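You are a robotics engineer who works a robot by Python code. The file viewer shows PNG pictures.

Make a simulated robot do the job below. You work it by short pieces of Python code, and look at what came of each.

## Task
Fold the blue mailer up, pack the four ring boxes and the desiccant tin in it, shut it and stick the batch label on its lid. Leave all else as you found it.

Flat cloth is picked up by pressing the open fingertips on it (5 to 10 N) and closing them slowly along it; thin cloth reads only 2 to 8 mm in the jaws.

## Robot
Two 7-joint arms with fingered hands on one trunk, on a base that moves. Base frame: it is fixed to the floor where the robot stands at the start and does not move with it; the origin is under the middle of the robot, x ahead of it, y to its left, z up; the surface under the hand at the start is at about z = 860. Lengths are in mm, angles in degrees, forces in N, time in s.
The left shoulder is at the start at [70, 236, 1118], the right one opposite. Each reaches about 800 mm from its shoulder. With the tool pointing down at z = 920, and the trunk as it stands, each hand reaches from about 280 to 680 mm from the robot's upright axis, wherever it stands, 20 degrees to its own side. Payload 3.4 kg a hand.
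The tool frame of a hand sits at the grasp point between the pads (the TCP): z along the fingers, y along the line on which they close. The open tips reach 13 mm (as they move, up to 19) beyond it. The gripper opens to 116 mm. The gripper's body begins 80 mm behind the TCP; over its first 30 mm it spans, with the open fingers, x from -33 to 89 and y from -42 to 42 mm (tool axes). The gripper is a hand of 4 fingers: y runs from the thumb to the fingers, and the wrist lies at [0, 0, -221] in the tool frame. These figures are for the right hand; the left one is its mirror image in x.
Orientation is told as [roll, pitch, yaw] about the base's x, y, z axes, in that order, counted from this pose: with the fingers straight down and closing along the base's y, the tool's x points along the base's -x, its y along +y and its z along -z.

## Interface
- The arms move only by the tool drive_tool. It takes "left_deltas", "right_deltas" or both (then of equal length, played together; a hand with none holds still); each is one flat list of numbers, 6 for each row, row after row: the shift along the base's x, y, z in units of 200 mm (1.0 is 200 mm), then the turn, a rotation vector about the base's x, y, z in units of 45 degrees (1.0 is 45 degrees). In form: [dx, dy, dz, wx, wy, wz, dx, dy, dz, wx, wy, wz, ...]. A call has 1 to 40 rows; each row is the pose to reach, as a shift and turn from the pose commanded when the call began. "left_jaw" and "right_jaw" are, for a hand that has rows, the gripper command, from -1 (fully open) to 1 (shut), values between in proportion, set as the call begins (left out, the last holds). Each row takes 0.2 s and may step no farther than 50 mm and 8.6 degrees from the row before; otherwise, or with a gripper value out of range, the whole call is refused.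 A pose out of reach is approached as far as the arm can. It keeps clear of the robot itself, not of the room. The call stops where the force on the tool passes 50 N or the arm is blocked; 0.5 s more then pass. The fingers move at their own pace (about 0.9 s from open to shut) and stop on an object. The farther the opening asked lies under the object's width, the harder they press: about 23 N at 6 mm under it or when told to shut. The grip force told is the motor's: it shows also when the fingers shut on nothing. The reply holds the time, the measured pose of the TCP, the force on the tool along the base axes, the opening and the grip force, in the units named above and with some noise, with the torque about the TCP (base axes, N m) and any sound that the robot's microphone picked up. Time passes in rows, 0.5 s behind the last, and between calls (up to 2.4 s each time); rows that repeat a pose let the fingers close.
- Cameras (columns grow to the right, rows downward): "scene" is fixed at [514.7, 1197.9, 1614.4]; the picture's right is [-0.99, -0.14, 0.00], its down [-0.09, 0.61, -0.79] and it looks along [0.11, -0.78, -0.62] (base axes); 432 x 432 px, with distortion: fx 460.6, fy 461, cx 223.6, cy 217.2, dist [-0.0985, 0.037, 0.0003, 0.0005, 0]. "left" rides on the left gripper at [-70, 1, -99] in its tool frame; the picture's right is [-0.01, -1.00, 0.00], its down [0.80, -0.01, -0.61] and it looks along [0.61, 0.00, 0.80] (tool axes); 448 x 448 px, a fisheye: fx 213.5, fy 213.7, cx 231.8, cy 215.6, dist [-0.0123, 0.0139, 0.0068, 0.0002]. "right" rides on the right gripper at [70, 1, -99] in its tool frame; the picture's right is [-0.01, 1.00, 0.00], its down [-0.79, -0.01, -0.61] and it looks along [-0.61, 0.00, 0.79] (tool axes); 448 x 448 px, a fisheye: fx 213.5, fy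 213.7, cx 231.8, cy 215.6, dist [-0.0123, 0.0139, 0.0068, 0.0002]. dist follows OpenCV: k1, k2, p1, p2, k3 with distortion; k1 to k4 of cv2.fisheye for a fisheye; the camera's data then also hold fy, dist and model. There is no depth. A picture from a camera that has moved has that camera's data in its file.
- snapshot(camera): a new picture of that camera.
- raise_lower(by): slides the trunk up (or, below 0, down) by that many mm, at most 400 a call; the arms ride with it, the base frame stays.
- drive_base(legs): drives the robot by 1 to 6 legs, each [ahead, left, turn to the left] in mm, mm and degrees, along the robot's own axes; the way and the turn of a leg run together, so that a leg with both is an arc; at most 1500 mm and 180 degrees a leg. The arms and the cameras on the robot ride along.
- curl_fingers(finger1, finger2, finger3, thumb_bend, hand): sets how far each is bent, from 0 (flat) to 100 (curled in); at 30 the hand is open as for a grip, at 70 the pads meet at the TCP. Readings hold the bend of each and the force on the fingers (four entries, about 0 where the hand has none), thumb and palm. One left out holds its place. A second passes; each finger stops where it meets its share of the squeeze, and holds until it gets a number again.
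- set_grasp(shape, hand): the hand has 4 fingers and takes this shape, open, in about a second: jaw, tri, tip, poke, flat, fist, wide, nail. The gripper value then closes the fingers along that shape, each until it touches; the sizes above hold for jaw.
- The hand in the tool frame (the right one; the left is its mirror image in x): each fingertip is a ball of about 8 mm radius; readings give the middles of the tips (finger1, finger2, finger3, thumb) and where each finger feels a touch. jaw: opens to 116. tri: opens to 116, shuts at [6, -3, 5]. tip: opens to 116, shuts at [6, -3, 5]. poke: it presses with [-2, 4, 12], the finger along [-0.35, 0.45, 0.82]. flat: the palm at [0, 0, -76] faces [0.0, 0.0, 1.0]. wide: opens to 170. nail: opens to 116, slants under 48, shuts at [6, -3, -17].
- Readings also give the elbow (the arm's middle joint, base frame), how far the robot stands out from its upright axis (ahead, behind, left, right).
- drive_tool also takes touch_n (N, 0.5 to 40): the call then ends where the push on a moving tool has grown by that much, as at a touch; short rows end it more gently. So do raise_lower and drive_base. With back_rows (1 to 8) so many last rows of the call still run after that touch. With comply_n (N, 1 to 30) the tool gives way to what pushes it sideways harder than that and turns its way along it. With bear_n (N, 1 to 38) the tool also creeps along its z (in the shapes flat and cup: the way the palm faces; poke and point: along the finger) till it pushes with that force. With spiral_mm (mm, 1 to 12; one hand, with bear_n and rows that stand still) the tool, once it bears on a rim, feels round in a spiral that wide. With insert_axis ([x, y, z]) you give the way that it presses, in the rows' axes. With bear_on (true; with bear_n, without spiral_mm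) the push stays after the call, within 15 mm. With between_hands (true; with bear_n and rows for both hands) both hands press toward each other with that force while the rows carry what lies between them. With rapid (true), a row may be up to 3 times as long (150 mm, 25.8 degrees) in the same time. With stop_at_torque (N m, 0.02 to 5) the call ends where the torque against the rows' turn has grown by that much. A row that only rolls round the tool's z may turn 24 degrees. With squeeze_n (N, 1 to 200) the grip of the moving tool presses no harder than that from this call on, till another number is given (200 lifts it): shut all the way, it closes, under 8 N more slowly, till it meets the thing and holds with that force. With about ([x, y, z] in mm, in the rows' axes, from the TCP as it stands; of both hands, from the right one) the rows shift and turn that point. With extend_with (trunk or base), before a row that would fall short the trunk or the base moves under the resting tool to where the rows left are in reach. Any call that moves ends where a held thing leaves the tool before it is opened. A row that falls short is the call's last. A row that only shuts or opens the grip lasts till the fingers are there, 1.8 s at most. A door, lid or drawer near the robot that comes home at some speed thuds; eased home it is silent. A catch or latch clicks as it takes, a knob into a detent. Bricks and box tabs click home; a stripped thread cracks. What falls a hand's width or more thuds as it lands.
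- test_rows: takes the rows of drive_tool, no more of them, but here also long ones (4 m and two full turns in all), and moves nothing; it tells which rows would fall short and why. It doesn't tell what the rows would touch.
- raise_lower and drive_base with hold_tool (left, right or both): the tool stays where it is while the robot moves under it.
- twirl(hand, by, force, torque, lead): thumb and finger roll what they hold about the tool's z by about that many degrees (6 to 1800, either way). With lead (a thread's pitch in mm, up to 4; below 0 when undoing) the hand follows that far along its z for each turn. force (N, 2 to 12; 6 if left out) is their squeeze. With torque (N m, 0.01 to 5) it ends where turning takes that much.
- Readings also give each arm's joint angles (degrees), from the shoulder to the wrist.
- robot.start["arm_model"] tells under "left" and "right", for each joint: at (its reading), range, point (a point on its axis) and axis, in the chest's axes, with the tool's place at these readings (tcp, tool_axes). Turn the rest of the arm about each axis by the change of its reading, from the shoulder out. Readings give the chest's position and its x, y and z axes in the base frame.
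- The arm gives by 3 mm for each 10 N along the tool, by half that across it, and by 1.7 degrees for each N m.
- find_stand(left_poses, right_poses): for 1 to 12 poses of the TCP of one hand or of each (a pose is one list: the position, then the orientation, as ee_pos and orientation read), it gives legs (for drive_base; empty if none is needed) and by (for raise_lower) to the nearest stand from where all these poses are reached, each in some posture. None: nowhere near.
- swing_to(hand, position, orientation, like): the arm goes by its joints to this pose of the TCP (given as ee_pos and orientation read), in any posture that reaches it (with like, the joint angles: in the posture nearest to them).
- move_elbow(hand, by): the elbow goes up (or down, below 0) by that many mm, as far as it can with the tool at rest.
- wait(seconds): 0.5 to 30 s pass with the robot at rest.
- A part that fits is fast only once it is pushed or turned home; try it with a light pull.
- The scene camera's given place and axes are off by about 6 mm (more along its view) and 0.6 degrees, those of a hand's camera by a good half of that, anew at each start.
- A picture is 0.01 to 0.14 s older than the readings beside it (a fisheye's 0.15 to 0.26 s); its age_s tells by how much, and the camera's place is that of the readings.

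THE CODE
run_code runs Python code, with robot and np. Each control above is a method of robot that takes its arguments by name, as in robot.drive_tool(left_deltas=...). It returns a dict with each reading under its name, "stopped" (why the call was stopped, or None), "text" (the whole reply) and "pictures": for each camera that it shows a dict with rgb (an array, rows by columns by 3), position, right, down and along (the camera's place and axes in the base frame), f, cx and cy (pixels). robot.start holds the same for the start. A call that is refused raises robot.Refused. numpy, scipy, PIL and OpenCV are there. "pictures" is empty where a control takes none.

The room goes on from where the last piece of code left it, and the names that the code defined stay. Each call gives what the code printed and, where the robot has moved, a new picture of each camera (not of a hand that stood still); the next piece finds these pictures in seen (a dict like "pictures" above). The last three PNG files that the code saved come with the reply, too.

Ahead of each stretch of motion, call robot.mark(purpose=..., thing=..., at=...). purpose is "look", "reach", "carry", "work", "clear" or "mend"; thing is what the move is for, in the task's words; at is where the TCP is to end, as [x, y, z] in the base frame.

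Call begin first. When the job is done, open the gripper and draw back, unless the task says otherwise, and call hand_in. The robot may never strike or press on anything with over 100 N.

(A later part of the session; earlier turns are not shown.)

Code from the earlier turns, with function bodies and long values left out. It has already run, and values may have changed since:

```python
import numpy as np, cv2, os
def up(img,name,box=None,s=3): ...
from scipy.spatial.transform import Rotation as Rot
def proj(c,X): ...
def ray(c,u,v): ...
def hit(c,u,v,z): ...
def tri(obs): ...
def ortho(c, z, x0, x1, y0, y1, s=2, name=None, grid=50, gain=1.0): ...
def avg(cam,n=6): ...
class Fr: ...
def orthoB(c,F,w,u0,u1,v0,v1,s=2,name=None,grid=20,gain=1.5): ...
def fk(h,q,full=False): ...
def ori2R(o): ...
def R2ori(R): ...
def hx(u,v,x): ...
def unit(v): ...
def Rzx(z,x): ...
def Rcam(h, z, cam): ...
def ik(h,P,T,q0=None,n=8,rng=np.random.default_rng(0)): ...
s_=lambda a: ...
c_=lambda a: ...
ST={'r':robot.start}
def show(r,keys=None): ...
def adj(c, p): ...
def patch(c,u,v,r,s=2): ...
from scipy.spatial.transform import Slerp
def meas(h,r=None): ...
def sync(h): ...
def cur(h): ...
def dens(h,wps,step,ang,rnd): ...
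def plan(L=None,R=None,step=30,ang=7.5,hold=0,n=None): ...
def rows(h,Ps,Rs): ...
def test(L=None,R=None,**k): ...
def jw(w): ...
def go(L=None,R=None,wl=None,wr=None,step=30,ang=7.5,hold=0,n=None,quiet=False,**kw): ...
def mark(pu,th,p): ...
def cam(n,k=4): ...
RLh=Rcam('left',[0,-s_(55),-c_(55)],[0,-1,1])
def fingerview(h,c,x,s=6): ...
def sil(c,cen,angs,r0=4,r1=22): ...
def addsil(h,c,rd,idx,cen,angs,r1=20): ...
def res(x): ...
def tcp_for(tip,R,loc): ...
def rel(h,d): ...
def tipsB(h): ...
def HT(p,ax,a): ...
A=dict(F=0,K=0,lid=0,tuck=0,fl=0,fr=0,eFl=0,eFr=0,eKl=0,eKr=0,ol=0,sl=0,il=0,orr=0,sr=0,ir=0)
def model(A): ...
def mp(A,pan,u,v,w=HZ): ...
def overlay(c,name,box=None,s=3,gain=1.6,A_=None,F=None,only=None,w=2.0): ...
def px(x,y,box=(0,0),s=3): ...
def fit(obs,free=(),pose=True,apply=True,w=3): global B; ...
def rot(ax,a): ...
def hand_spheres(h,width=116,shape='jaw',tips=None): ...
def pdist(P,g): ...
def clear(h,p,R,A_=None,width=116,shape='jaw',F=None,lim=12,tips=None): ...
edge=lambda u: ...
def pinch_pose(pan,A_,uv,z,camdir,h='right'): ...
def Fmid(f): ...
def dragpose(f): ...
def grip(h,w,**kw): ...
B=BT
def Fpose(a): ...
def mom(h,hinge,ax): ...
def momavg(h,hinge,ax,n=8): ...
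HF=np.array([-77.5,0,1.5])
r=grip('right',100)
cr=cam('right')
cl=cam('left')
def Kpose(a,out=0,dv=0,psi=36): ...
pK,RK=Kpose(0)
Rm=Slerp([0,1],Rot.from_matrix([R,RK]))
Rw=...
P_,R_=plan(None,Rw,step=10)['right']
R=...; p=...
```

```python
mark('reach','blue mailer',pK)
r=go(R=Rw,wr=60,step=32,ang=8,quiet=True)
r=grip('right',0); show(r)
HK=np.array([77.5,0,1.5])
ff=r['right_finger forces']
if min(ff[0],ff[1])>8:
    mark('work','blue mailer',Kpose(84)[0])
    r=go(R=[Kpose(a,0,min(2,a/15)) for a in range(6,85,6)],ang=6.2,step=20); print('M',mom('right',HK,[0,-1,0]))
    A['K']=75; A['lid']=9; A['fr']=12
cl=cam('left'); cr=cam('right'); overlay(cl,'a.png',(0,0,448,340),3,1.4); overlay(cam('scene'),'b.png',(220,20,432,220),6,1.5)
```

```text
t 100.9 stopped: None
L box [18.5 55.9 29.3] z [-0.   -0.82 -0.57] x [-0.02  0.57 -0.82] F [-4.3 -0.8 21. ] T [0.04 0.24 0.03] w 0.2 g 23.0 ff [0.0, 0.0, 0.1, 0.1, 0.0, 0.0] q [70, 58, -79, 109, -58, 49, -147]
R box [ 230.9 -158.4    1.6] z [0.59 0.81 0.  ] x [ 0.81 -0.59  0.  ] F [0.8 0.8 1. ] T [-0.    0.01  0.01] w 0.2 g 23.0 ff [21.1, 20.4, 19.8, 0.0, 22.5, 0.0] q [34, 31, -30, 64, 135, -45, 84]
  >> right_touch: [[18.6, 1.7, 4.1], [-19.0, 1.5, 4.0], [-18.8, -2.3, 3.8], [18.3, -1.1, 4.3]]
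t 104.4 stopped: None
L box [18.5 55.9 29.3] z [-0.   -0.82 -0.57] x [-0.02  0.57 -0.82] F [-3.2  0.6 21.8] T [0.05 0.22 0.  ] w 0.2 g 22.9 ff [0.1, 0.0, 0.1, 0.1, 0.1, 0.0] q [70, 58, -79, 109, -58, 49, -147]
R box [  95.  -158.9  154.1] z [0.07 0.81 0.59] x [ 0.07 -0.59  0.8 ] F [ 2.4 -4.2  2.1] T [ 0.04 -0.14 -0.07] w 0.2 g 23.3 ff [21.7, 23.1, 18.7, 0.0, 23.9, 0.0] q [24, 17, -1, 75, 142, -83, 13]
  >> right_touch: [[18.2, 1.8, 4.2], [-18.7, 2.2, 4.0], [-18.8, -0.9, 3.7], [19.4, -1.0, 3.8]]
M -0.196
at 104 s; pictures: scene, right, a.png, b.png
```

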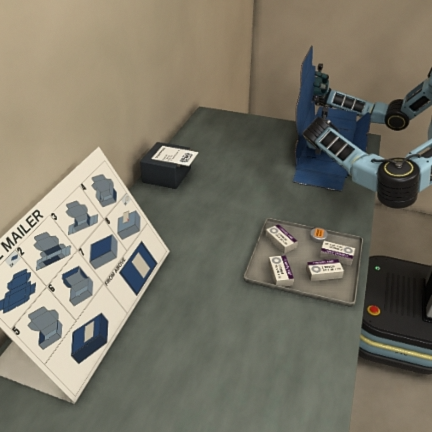

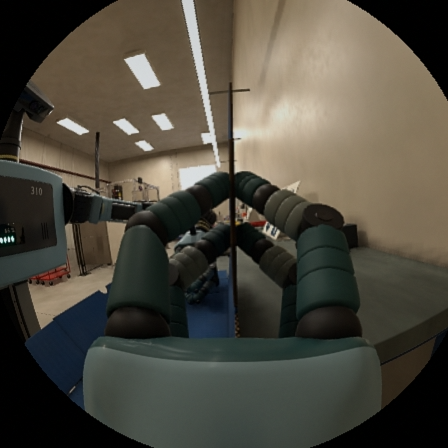

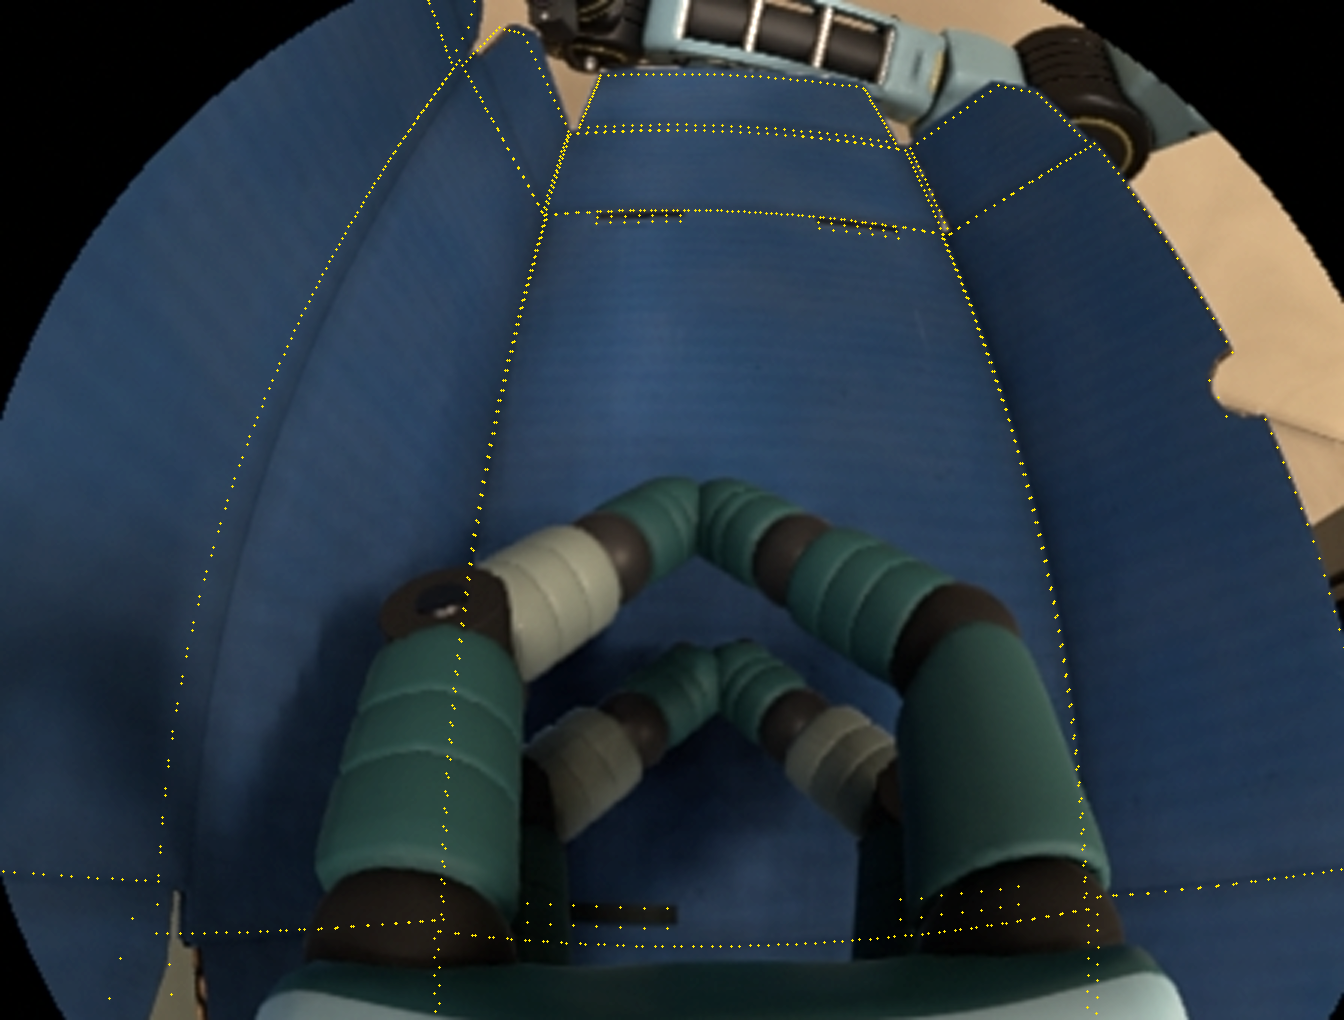

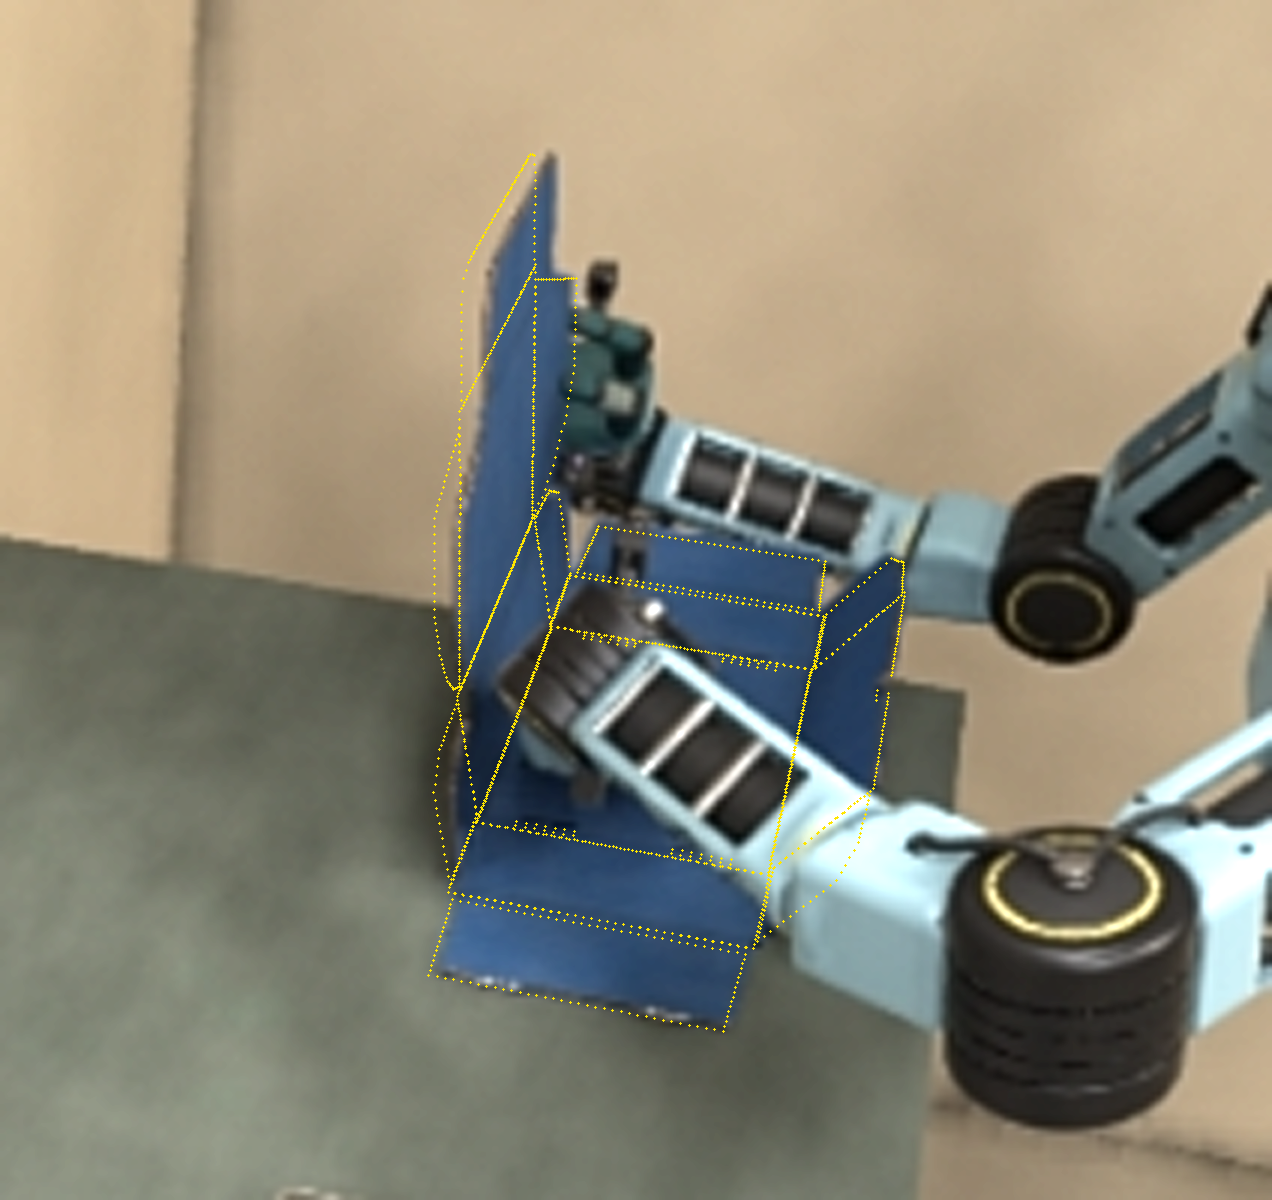

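```python
RL2=Rcam('left',[0,-s_(40),-c_(40)],[0,-1,1])
p=cur('left')[0]; print(p)
Lw=[([10,70,27],RLh),([0,95,27],RLh),([0,160,26],Rcam('left',[0,-s_(47),-c_(47)],[0,-1,1])),([0,226,24],RL2)]
test(Lw)
a_=dict(A); a_['K']=80; a_['lid']=5; a_['fr']=0
for q,R in Lw: print(clear('left',np.array(q)+[0,0,3],R,a_,0))
for k in (120,150,165): a_['K']=k; a_['F']=k; print(clear('left',np.array([0,226,27]),RL2,a_,0,lim=20))
```

```text
[18.69416749 54.67857399 25.36266825]
TEST 6 every row is in reach
left fingertips at the last pose, as now bent (base frame): [[382.0, 19.0, 889.0], [384.0, 50.0, 866.0], [375.0, 51.0, 865.0], [373.0, 22.0, 889.0]]
[('base', 'tip0', 0.6), ('table', 'tip0', 3.6)]
[('base', 'tip0', 0.6), ('ol', 'mid0', 9.1), ('table', 'tip0', 3.6)]
[('ol', 'tip0', 0.7), ('table', 'tip0', 3.7)]
[('il', 'tip0', -0.0), ('table', 'tip0', 3.0)]
[('il', 'tip0', -0.0), ('table', 'tip0', 3.0)]
[('eFl', 'tip2', 19.2), ('eKl', 'tip1', 19.2), ('il', 'tip0', -0.0), ('table', 'tip0', 3.0)]
[('il', 'tip0', -0.0), ('table', 'tip0', 3.0)]
at 104 s; pictures: scene
```

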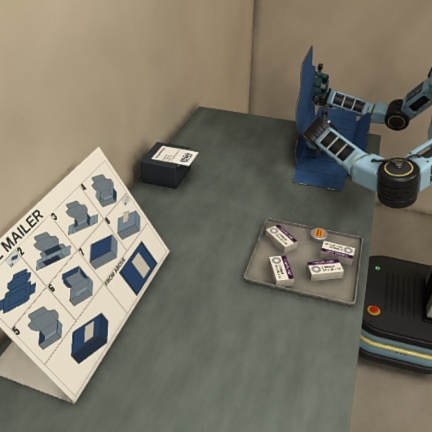

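```python
mark('reach','blue mailer',[0,226,27])
r=go(L=Lw,step=16,bear_n=6,insert_axis=[0,0,-1],quiet=True)
r=go(L=[(rel('left',[0,0,0]),None)],n=1,hold=2,bear_n=22,bear_on=True,insert_axis=[0,0,-1])
cl=cam('left'); A['K']=79; A['lid']=7; A['fr']=8; overlay(cl,'a.png',(0,0,448,340),3,1.4)
```

```text
off left 2.5 0.4
  off left 4.2 0.2
t 108.3 stopped: None
L box [2.000e-01 2.263e+02 2.750e+01] z [-0.   -0.64 -0.77] x [-0.    0.77 -0.64] F [-3.2 -2.5 22.4] T [0.13 0.25 0.01] w 0.2 g 22.8 ff [0.1, 0.0, 0.1, 0.0, 0.1, 0.0] q [70, 78, -74, 109, -59, 70, -156]
R box [  95.  -155.5  152.5] z [0.07 0.81 0.59] x [ 0.09 -0.59  0.8 ] F [-0.3  3.5 -1.2] T [ 0.14  0.18 -0.05] w 0.2 g 22.5 ff [26.2, 17.3, 21.4, 0.1, 22.4, 0.0] q [24, 17, -2, 76, 142, -82, 14]
  >> right_touch: [[20.1, 2.1, 4.6], [-18.3, 0.2, 3.8], [-18.6, -3.0, 4.1], [16.9, -1.0, 2.8]]
at 108 s; pictures: scene, right, left, a.png
```

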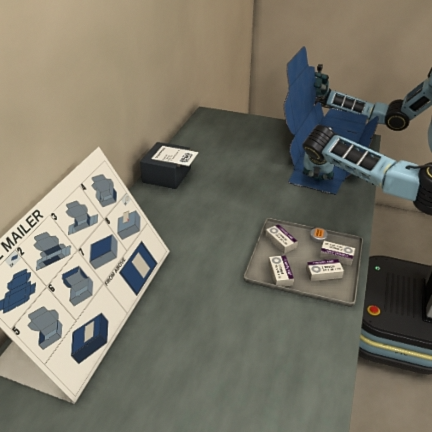

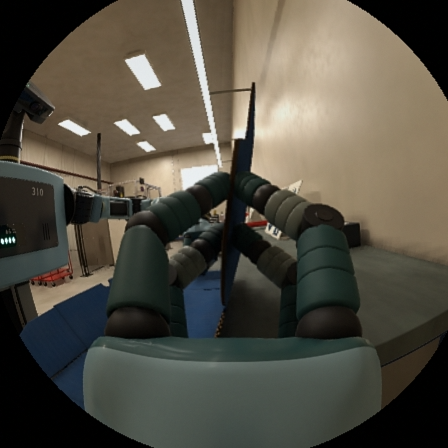

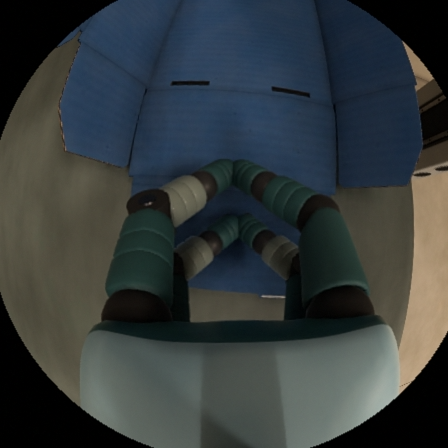

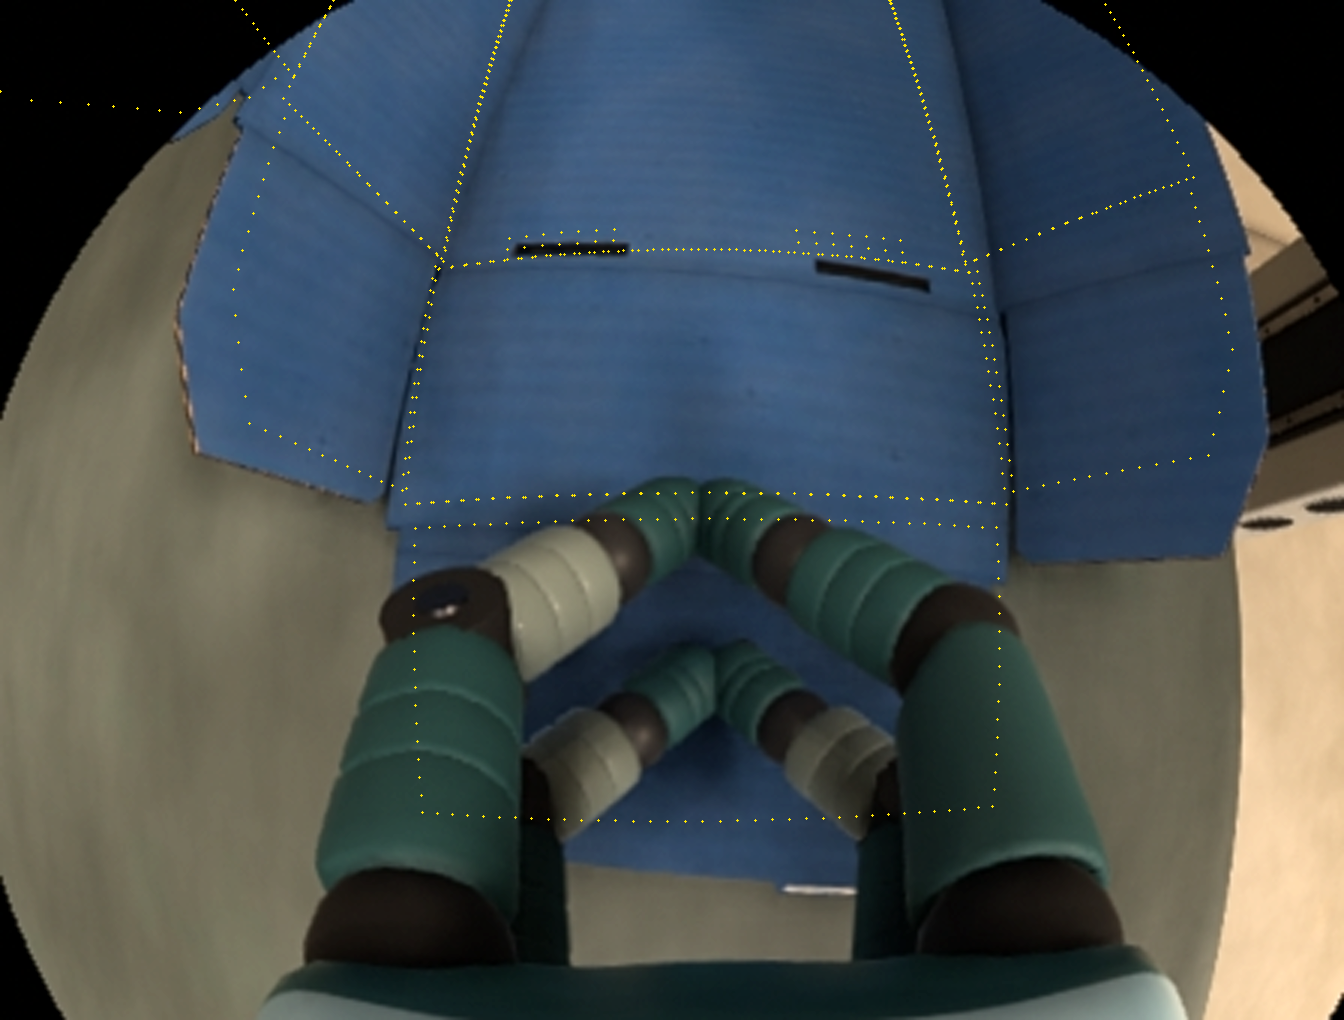

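```python
cr=cam('right'); sc=cam('scene')
fit([(cl,'base',(57,114.2),px(516,250)),(cl,'base',(26,114.2),px(628,249)),(cl,'base',(-26,114.2),px(816,265)),(cl,'base',(-57,114.2),px(930,286)),(cl,'ol',(78,194),px(386,527)),(cl,'eKl',(134,191),px(196,452)),(cl,'eKl',(145.5,167),px(178,320)),(cl,'K',(150.5,117.5),px(238,124)),(cl,'F',(-150.5,117.5),px(1249,252)),(cl,'eFl',(-134,191),px(1229,553))],free=['K','F'])
A['lid']=8
overlay(cl,'a.png',(0,0,448,340),3,1.4); overlay(sc,'b.png',(220,20,432,220),6,1.5); overlay(cr,'c.png',(0,0,448,400),3,1.6,only=['lid','tuck','fr','K','base','ir','orr'])
print(B.b(ST['r']['right_ee_pos']),tipsB('right'))
```

```text
fit [-15.4  10.9  -5.8] {'K': np.float64(60.4), 'F': np.float64(51.3)} res [ 1.3  0.7 -0.3  1.2 -0.4  1.6 -2.8  1.   1.4 -4.9  0.5 -2.7  1.2  1.4
  0.8  4.9 -6.   1.1 -6.5 -1.5]
[ 126.60551292 -154.41323953  152.5       ] [[ 136.5 -161.6  169.3]
 [ 128.9 -139.4  138.6]
 [ 116.2 -140.7  141.2]
 [ 123.9 -162.   170. ]]
at 108 s; pictures: a.png, b.png, c.png
```

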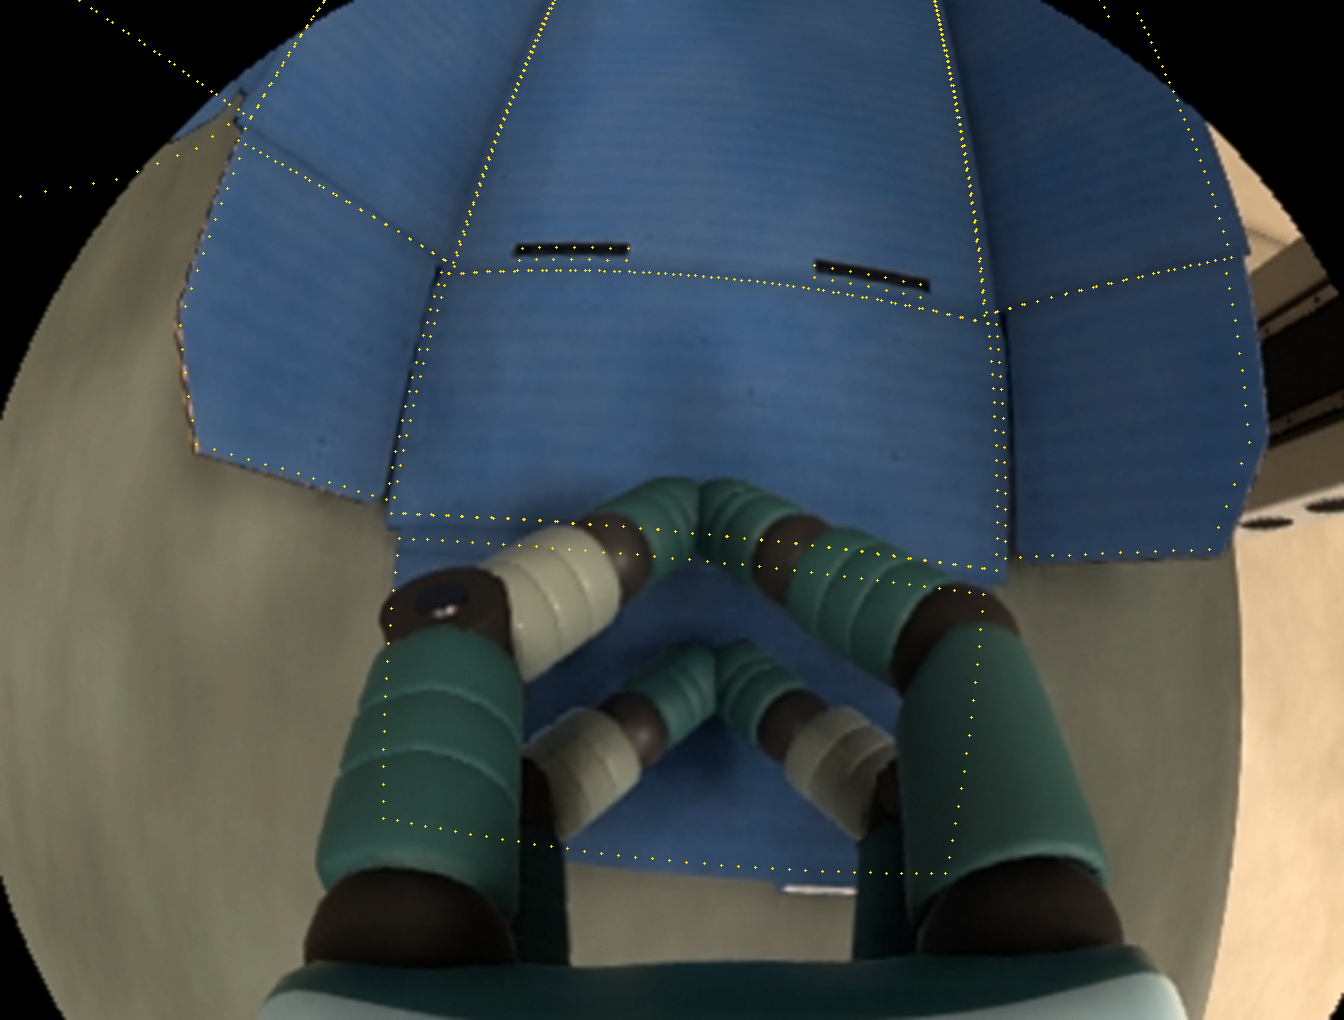

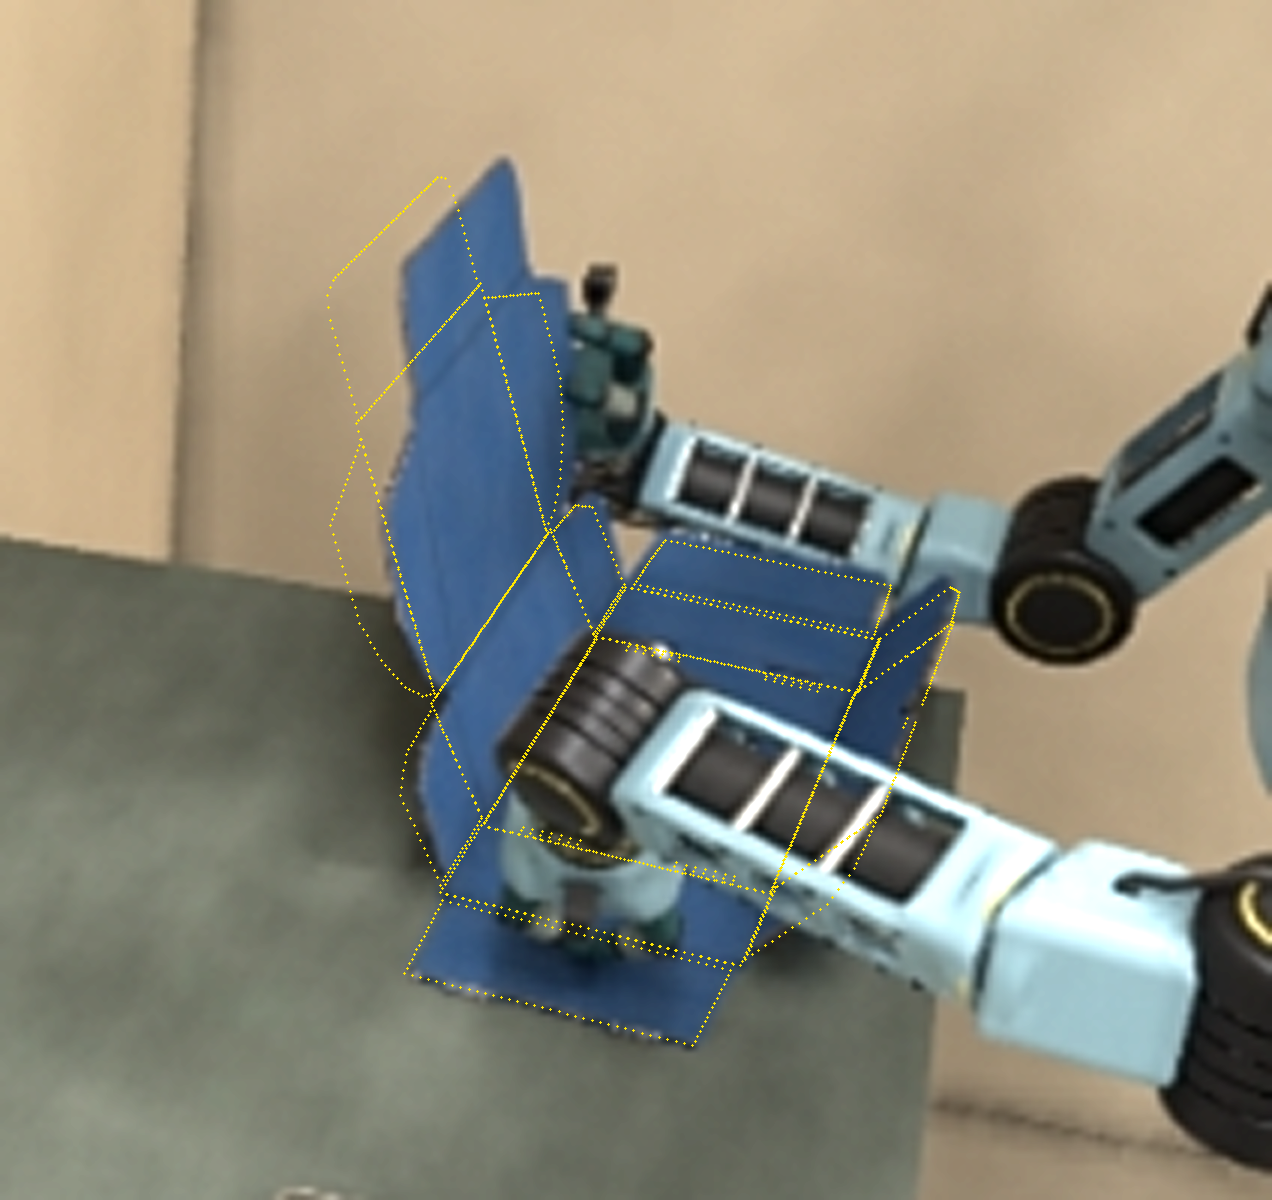

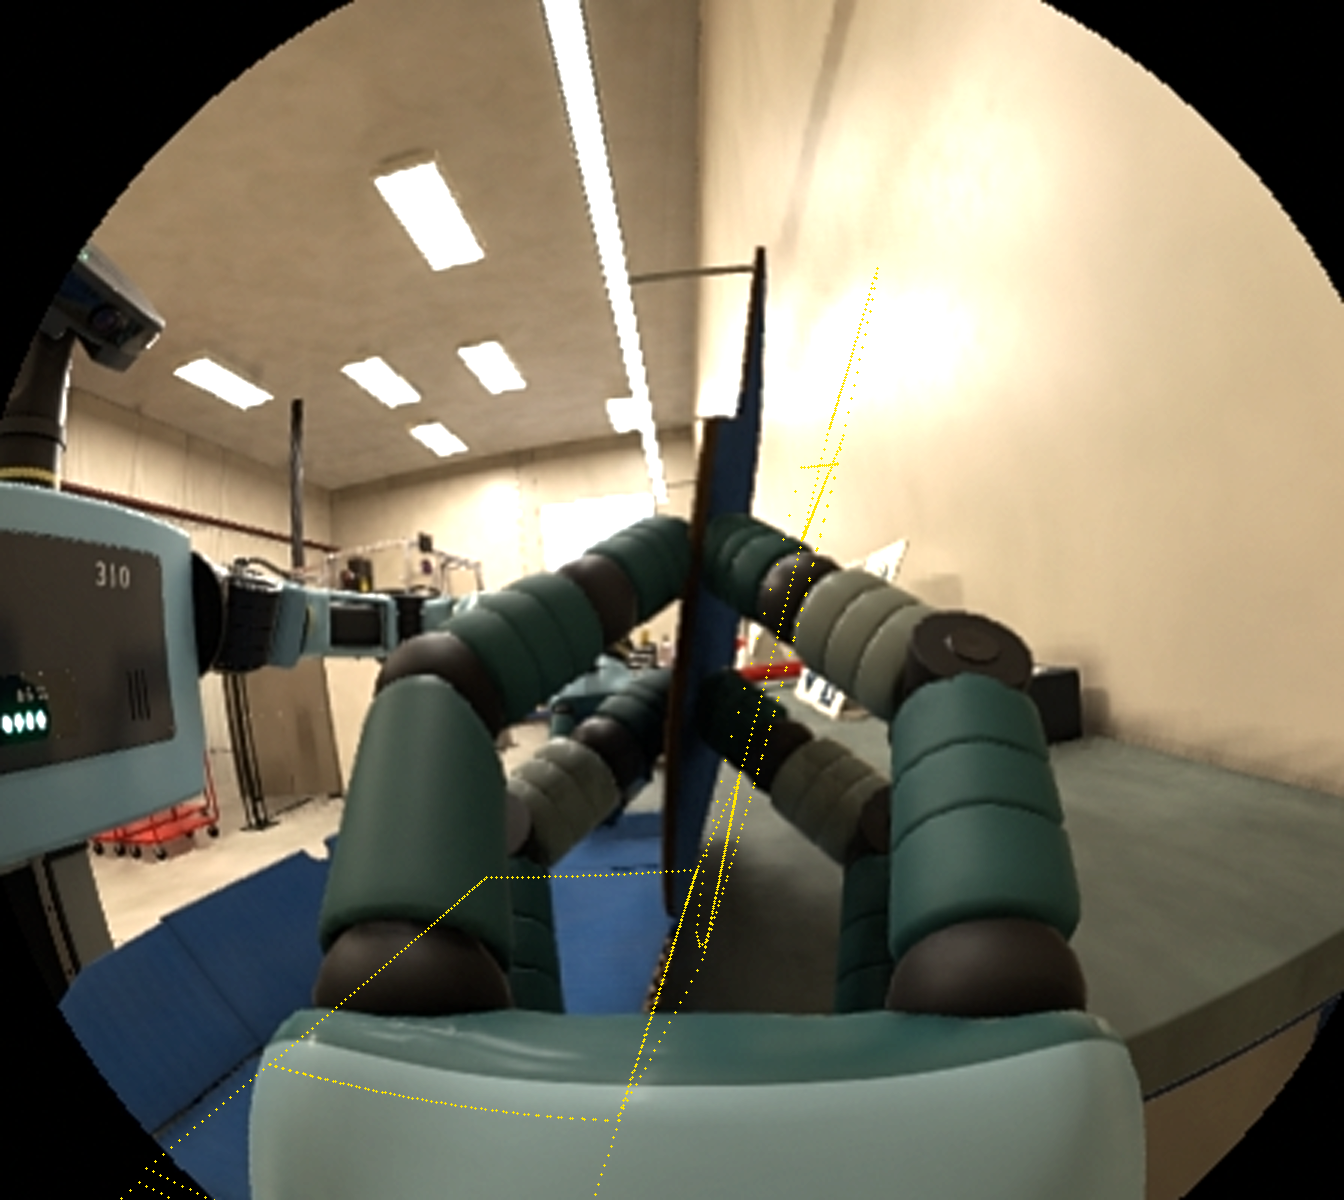

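```python
Kp=lambda a: Kpose(a,max(0,(a-100)/4),2.5)
Rw=[Kp(a) for a in list(range(80,153,6))+[153]]
test(None,Rw)
mark('work','blue mailer',Rw[-1][0])
r=go(R=Rw,ang=6.5,step=20); print('M',mom('right',HK,[0,-1,0]))
A['K']=148; A['lid']=6; A['fr']=8; A['F']=54
cl=cam('left'); sc=cam('scene')
overlay(cl,'a.png',(0,0,448,340),3,1.4); overlay(sc,'b.png',(220,20,432,220),6,1.5)
```

```text
TEST 12 every row is in reach
right fingertips at the last pose, as now bent (base frame): [[210.0, -307.0, 945.0], [242.0, -294.0, 929.0], [237.0, -294.0, 917.0], [206.0, -307.0, 933.0]]
t 111.6 stopped: None
L box [ -7.5 216.4  28.1] z [ 0.06 -0.63 -0.77] x [-0.08  0.77 -0.63] F [-3.  -0.9 22.6] T [0.16 0.23 0.03] w 0.2 g 23.3 ff [0.0, 0.0, 0.0, 0.0, 0.0, 0.0] q [70, 78, -74, 109, -59, 70, -157]
R box [ -57.2 -156.5   73.9] z [-0.61  0.79  0.06] x [-0.73 -0.59  0.36] F [4.5 1.  6.3] T [ 0.39 -0.34 -0.28] w 0.2 g 23.0 ff [18.9, 29.4, 14.6, 0.0, 26.4, 0.0] q [15, 31, -10, 96, 132, -108, -53]
  >> right_touch: [[17.8, 1.5, 4.1], [-18.9, 5.2, 4.9], [-17.4, 2.2, 2.8], [19.2, -1.8, 4.1]]
M -0.831
at 112 s; pictures: scene, right, a.png, b.png
```

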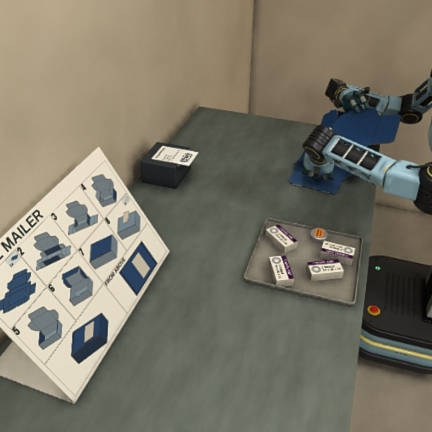

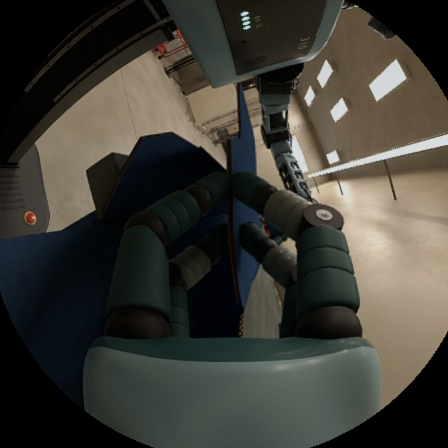

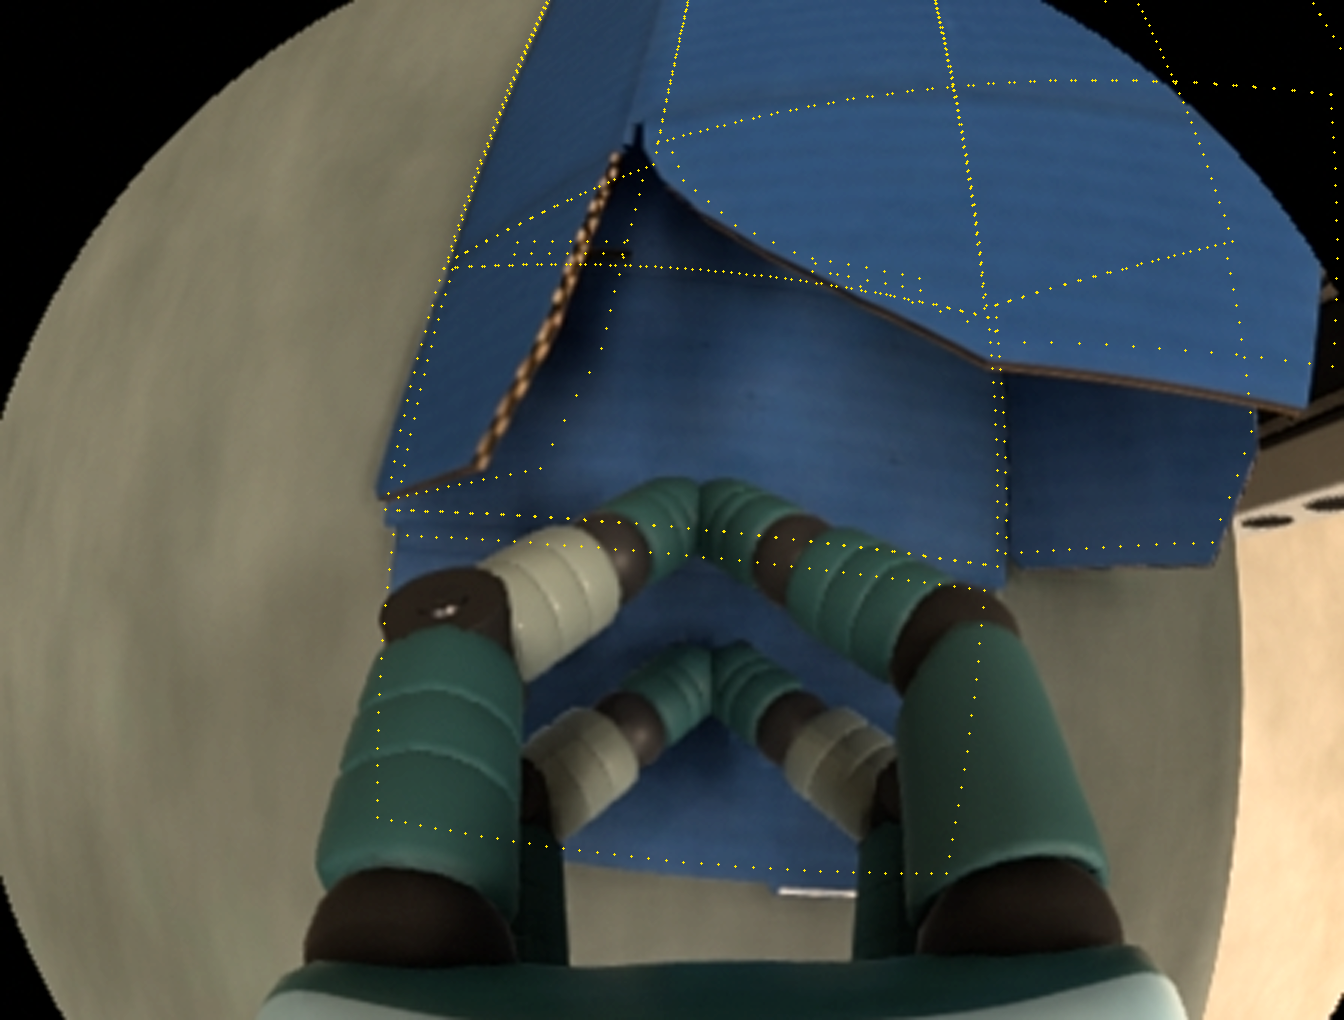

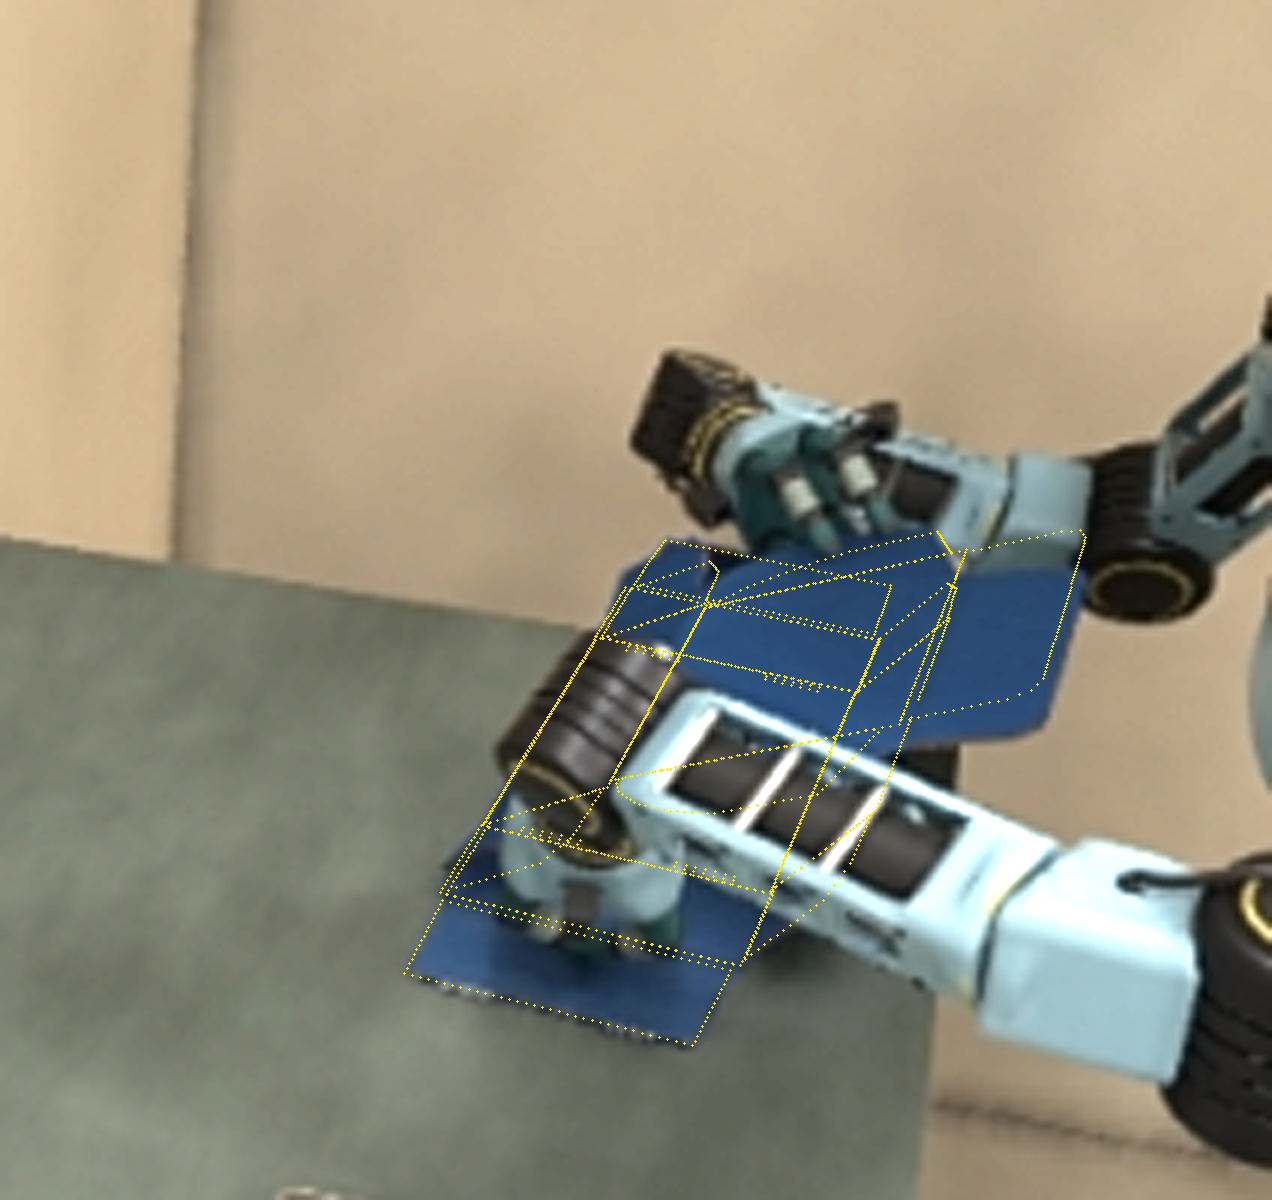

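```python
fit([(cl,'ol',(78,194),px(386,526)),(cl,'base',(26,114.2),px(630,256)),(cl,'il',(-26,275),px(778,890)),(cl,'K',(150.5,117.5,3),px(621,150)),(cl,'eKl',(134,191,3),px(489,468)),(cl,'eKl',(81,191,3),px(383,497)),(cl,'fl',(222,174,3),px(989,371)),(cl,'fl',(274,174,3),px(1303,416)),(cl,'lid',(152,110,3),px(641,128)),(cl,'eFl',(-134,191),px(1214,565))],free=['K','lid','eKl','F'])
Rw=[Kp(a) for a in range(147,80,-6)]
mark('work','blue mailer',Rw[-1][0])
r=go(R=Rw,ang=6.5,step=20); print('M',mom('right',HK,[0,-1,0]))
r=grip('right',100); show(r)
A['K']=75; A['lid']=3; A['fr']=3; A['eKl']=0
cl=cam('left'); sc=cam('scene'); cr=cam('right')
overlay(cl,'a.png',(0,0,448,340),3,1.4); overlay(sc,'b.png',(220,20,432,220),6,1.5); overlay(cr,'c.png',(0,0,448,400),3,1.6,only=['lid','tuck','fr','K','base'])
```

```text
fit [-2.5  4.  -0.4] {'K': np.float64(139.1), 'lid': np.float64(23.6), 'eKl': np.float64(-4.5), 'F': np.float64(54.0)} res [ 0.1 -1.3 -0.8  0.2 -3.5  2.6  2.9 -0.3 -0.2  0.1 -0.1  3.2  8.6 -0.3
 -0.5 -0.1 -0.6 -0.4  0.8 -0.5]
t 115.8 stopped: None
L box [ -6.2 212.7  28.1] z [ 0.07 -0.63 -0.78] x [-0.08  0.77 -0.63] F [-1.7 -0.1 21.4] T [ 0.24  0.23 -0.01] w 0.2 g 22.9 ff [0.0, 0.0, 0.0, 0.0, 0.0, 0.1] q [70, 78, -74, 108, -59, 70, -157]
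R box [ 101.3 -159.1  152.4] z [0.09 0.81 0.58] x [ 0.12 -0.59  0.8 ] F [ 1.3 -5.5  4.7] T [ 0.01 -0.09 -0.04] w 0.1 g 23.6 ff [22.9, 22.4, 19.2, 0.0, 24.9, 0.0] q [12, 19, -1, 91, 143, -71, 13]
  >> right_touch: [[17.4, 0.4, 4.1], [-18.8, 2.9, 4.7], [-17.9, 0.0, 4.3], [18.9, -2.2, 4.5]]
M 0.0
t 118.0 stopped: None
L box [ -6.1 212.8  28.1] z [ 0.07 -0.63 -0.77] x [-0.08  0.77 -0.63] F [-1.3 -0.9 21.9] T [0.19 0.19 0.05] w 0.2 g 23.1 ff [0.0, 0.0, 0.0, 0.0, 0.0, 0.0] q [70, 78, -74, 108, -59, 70, -157]
R box [ 100.9 -159.1  152.6] z [0.09 0.81 0.59] x [ 0.12 -0.59  0.8 ] F [0.6 0.8 0.2] T [ 0.01 -0.01 -0.01] w 100.4 g 0.0 ff [0.0, 0.0, 0.0, 0.0, 0.0, 0.0] q [12, 19, -1, 91, 143, -72, 13]
at 118 s; pictures: scene, right, a.png, b.png, c.png
```

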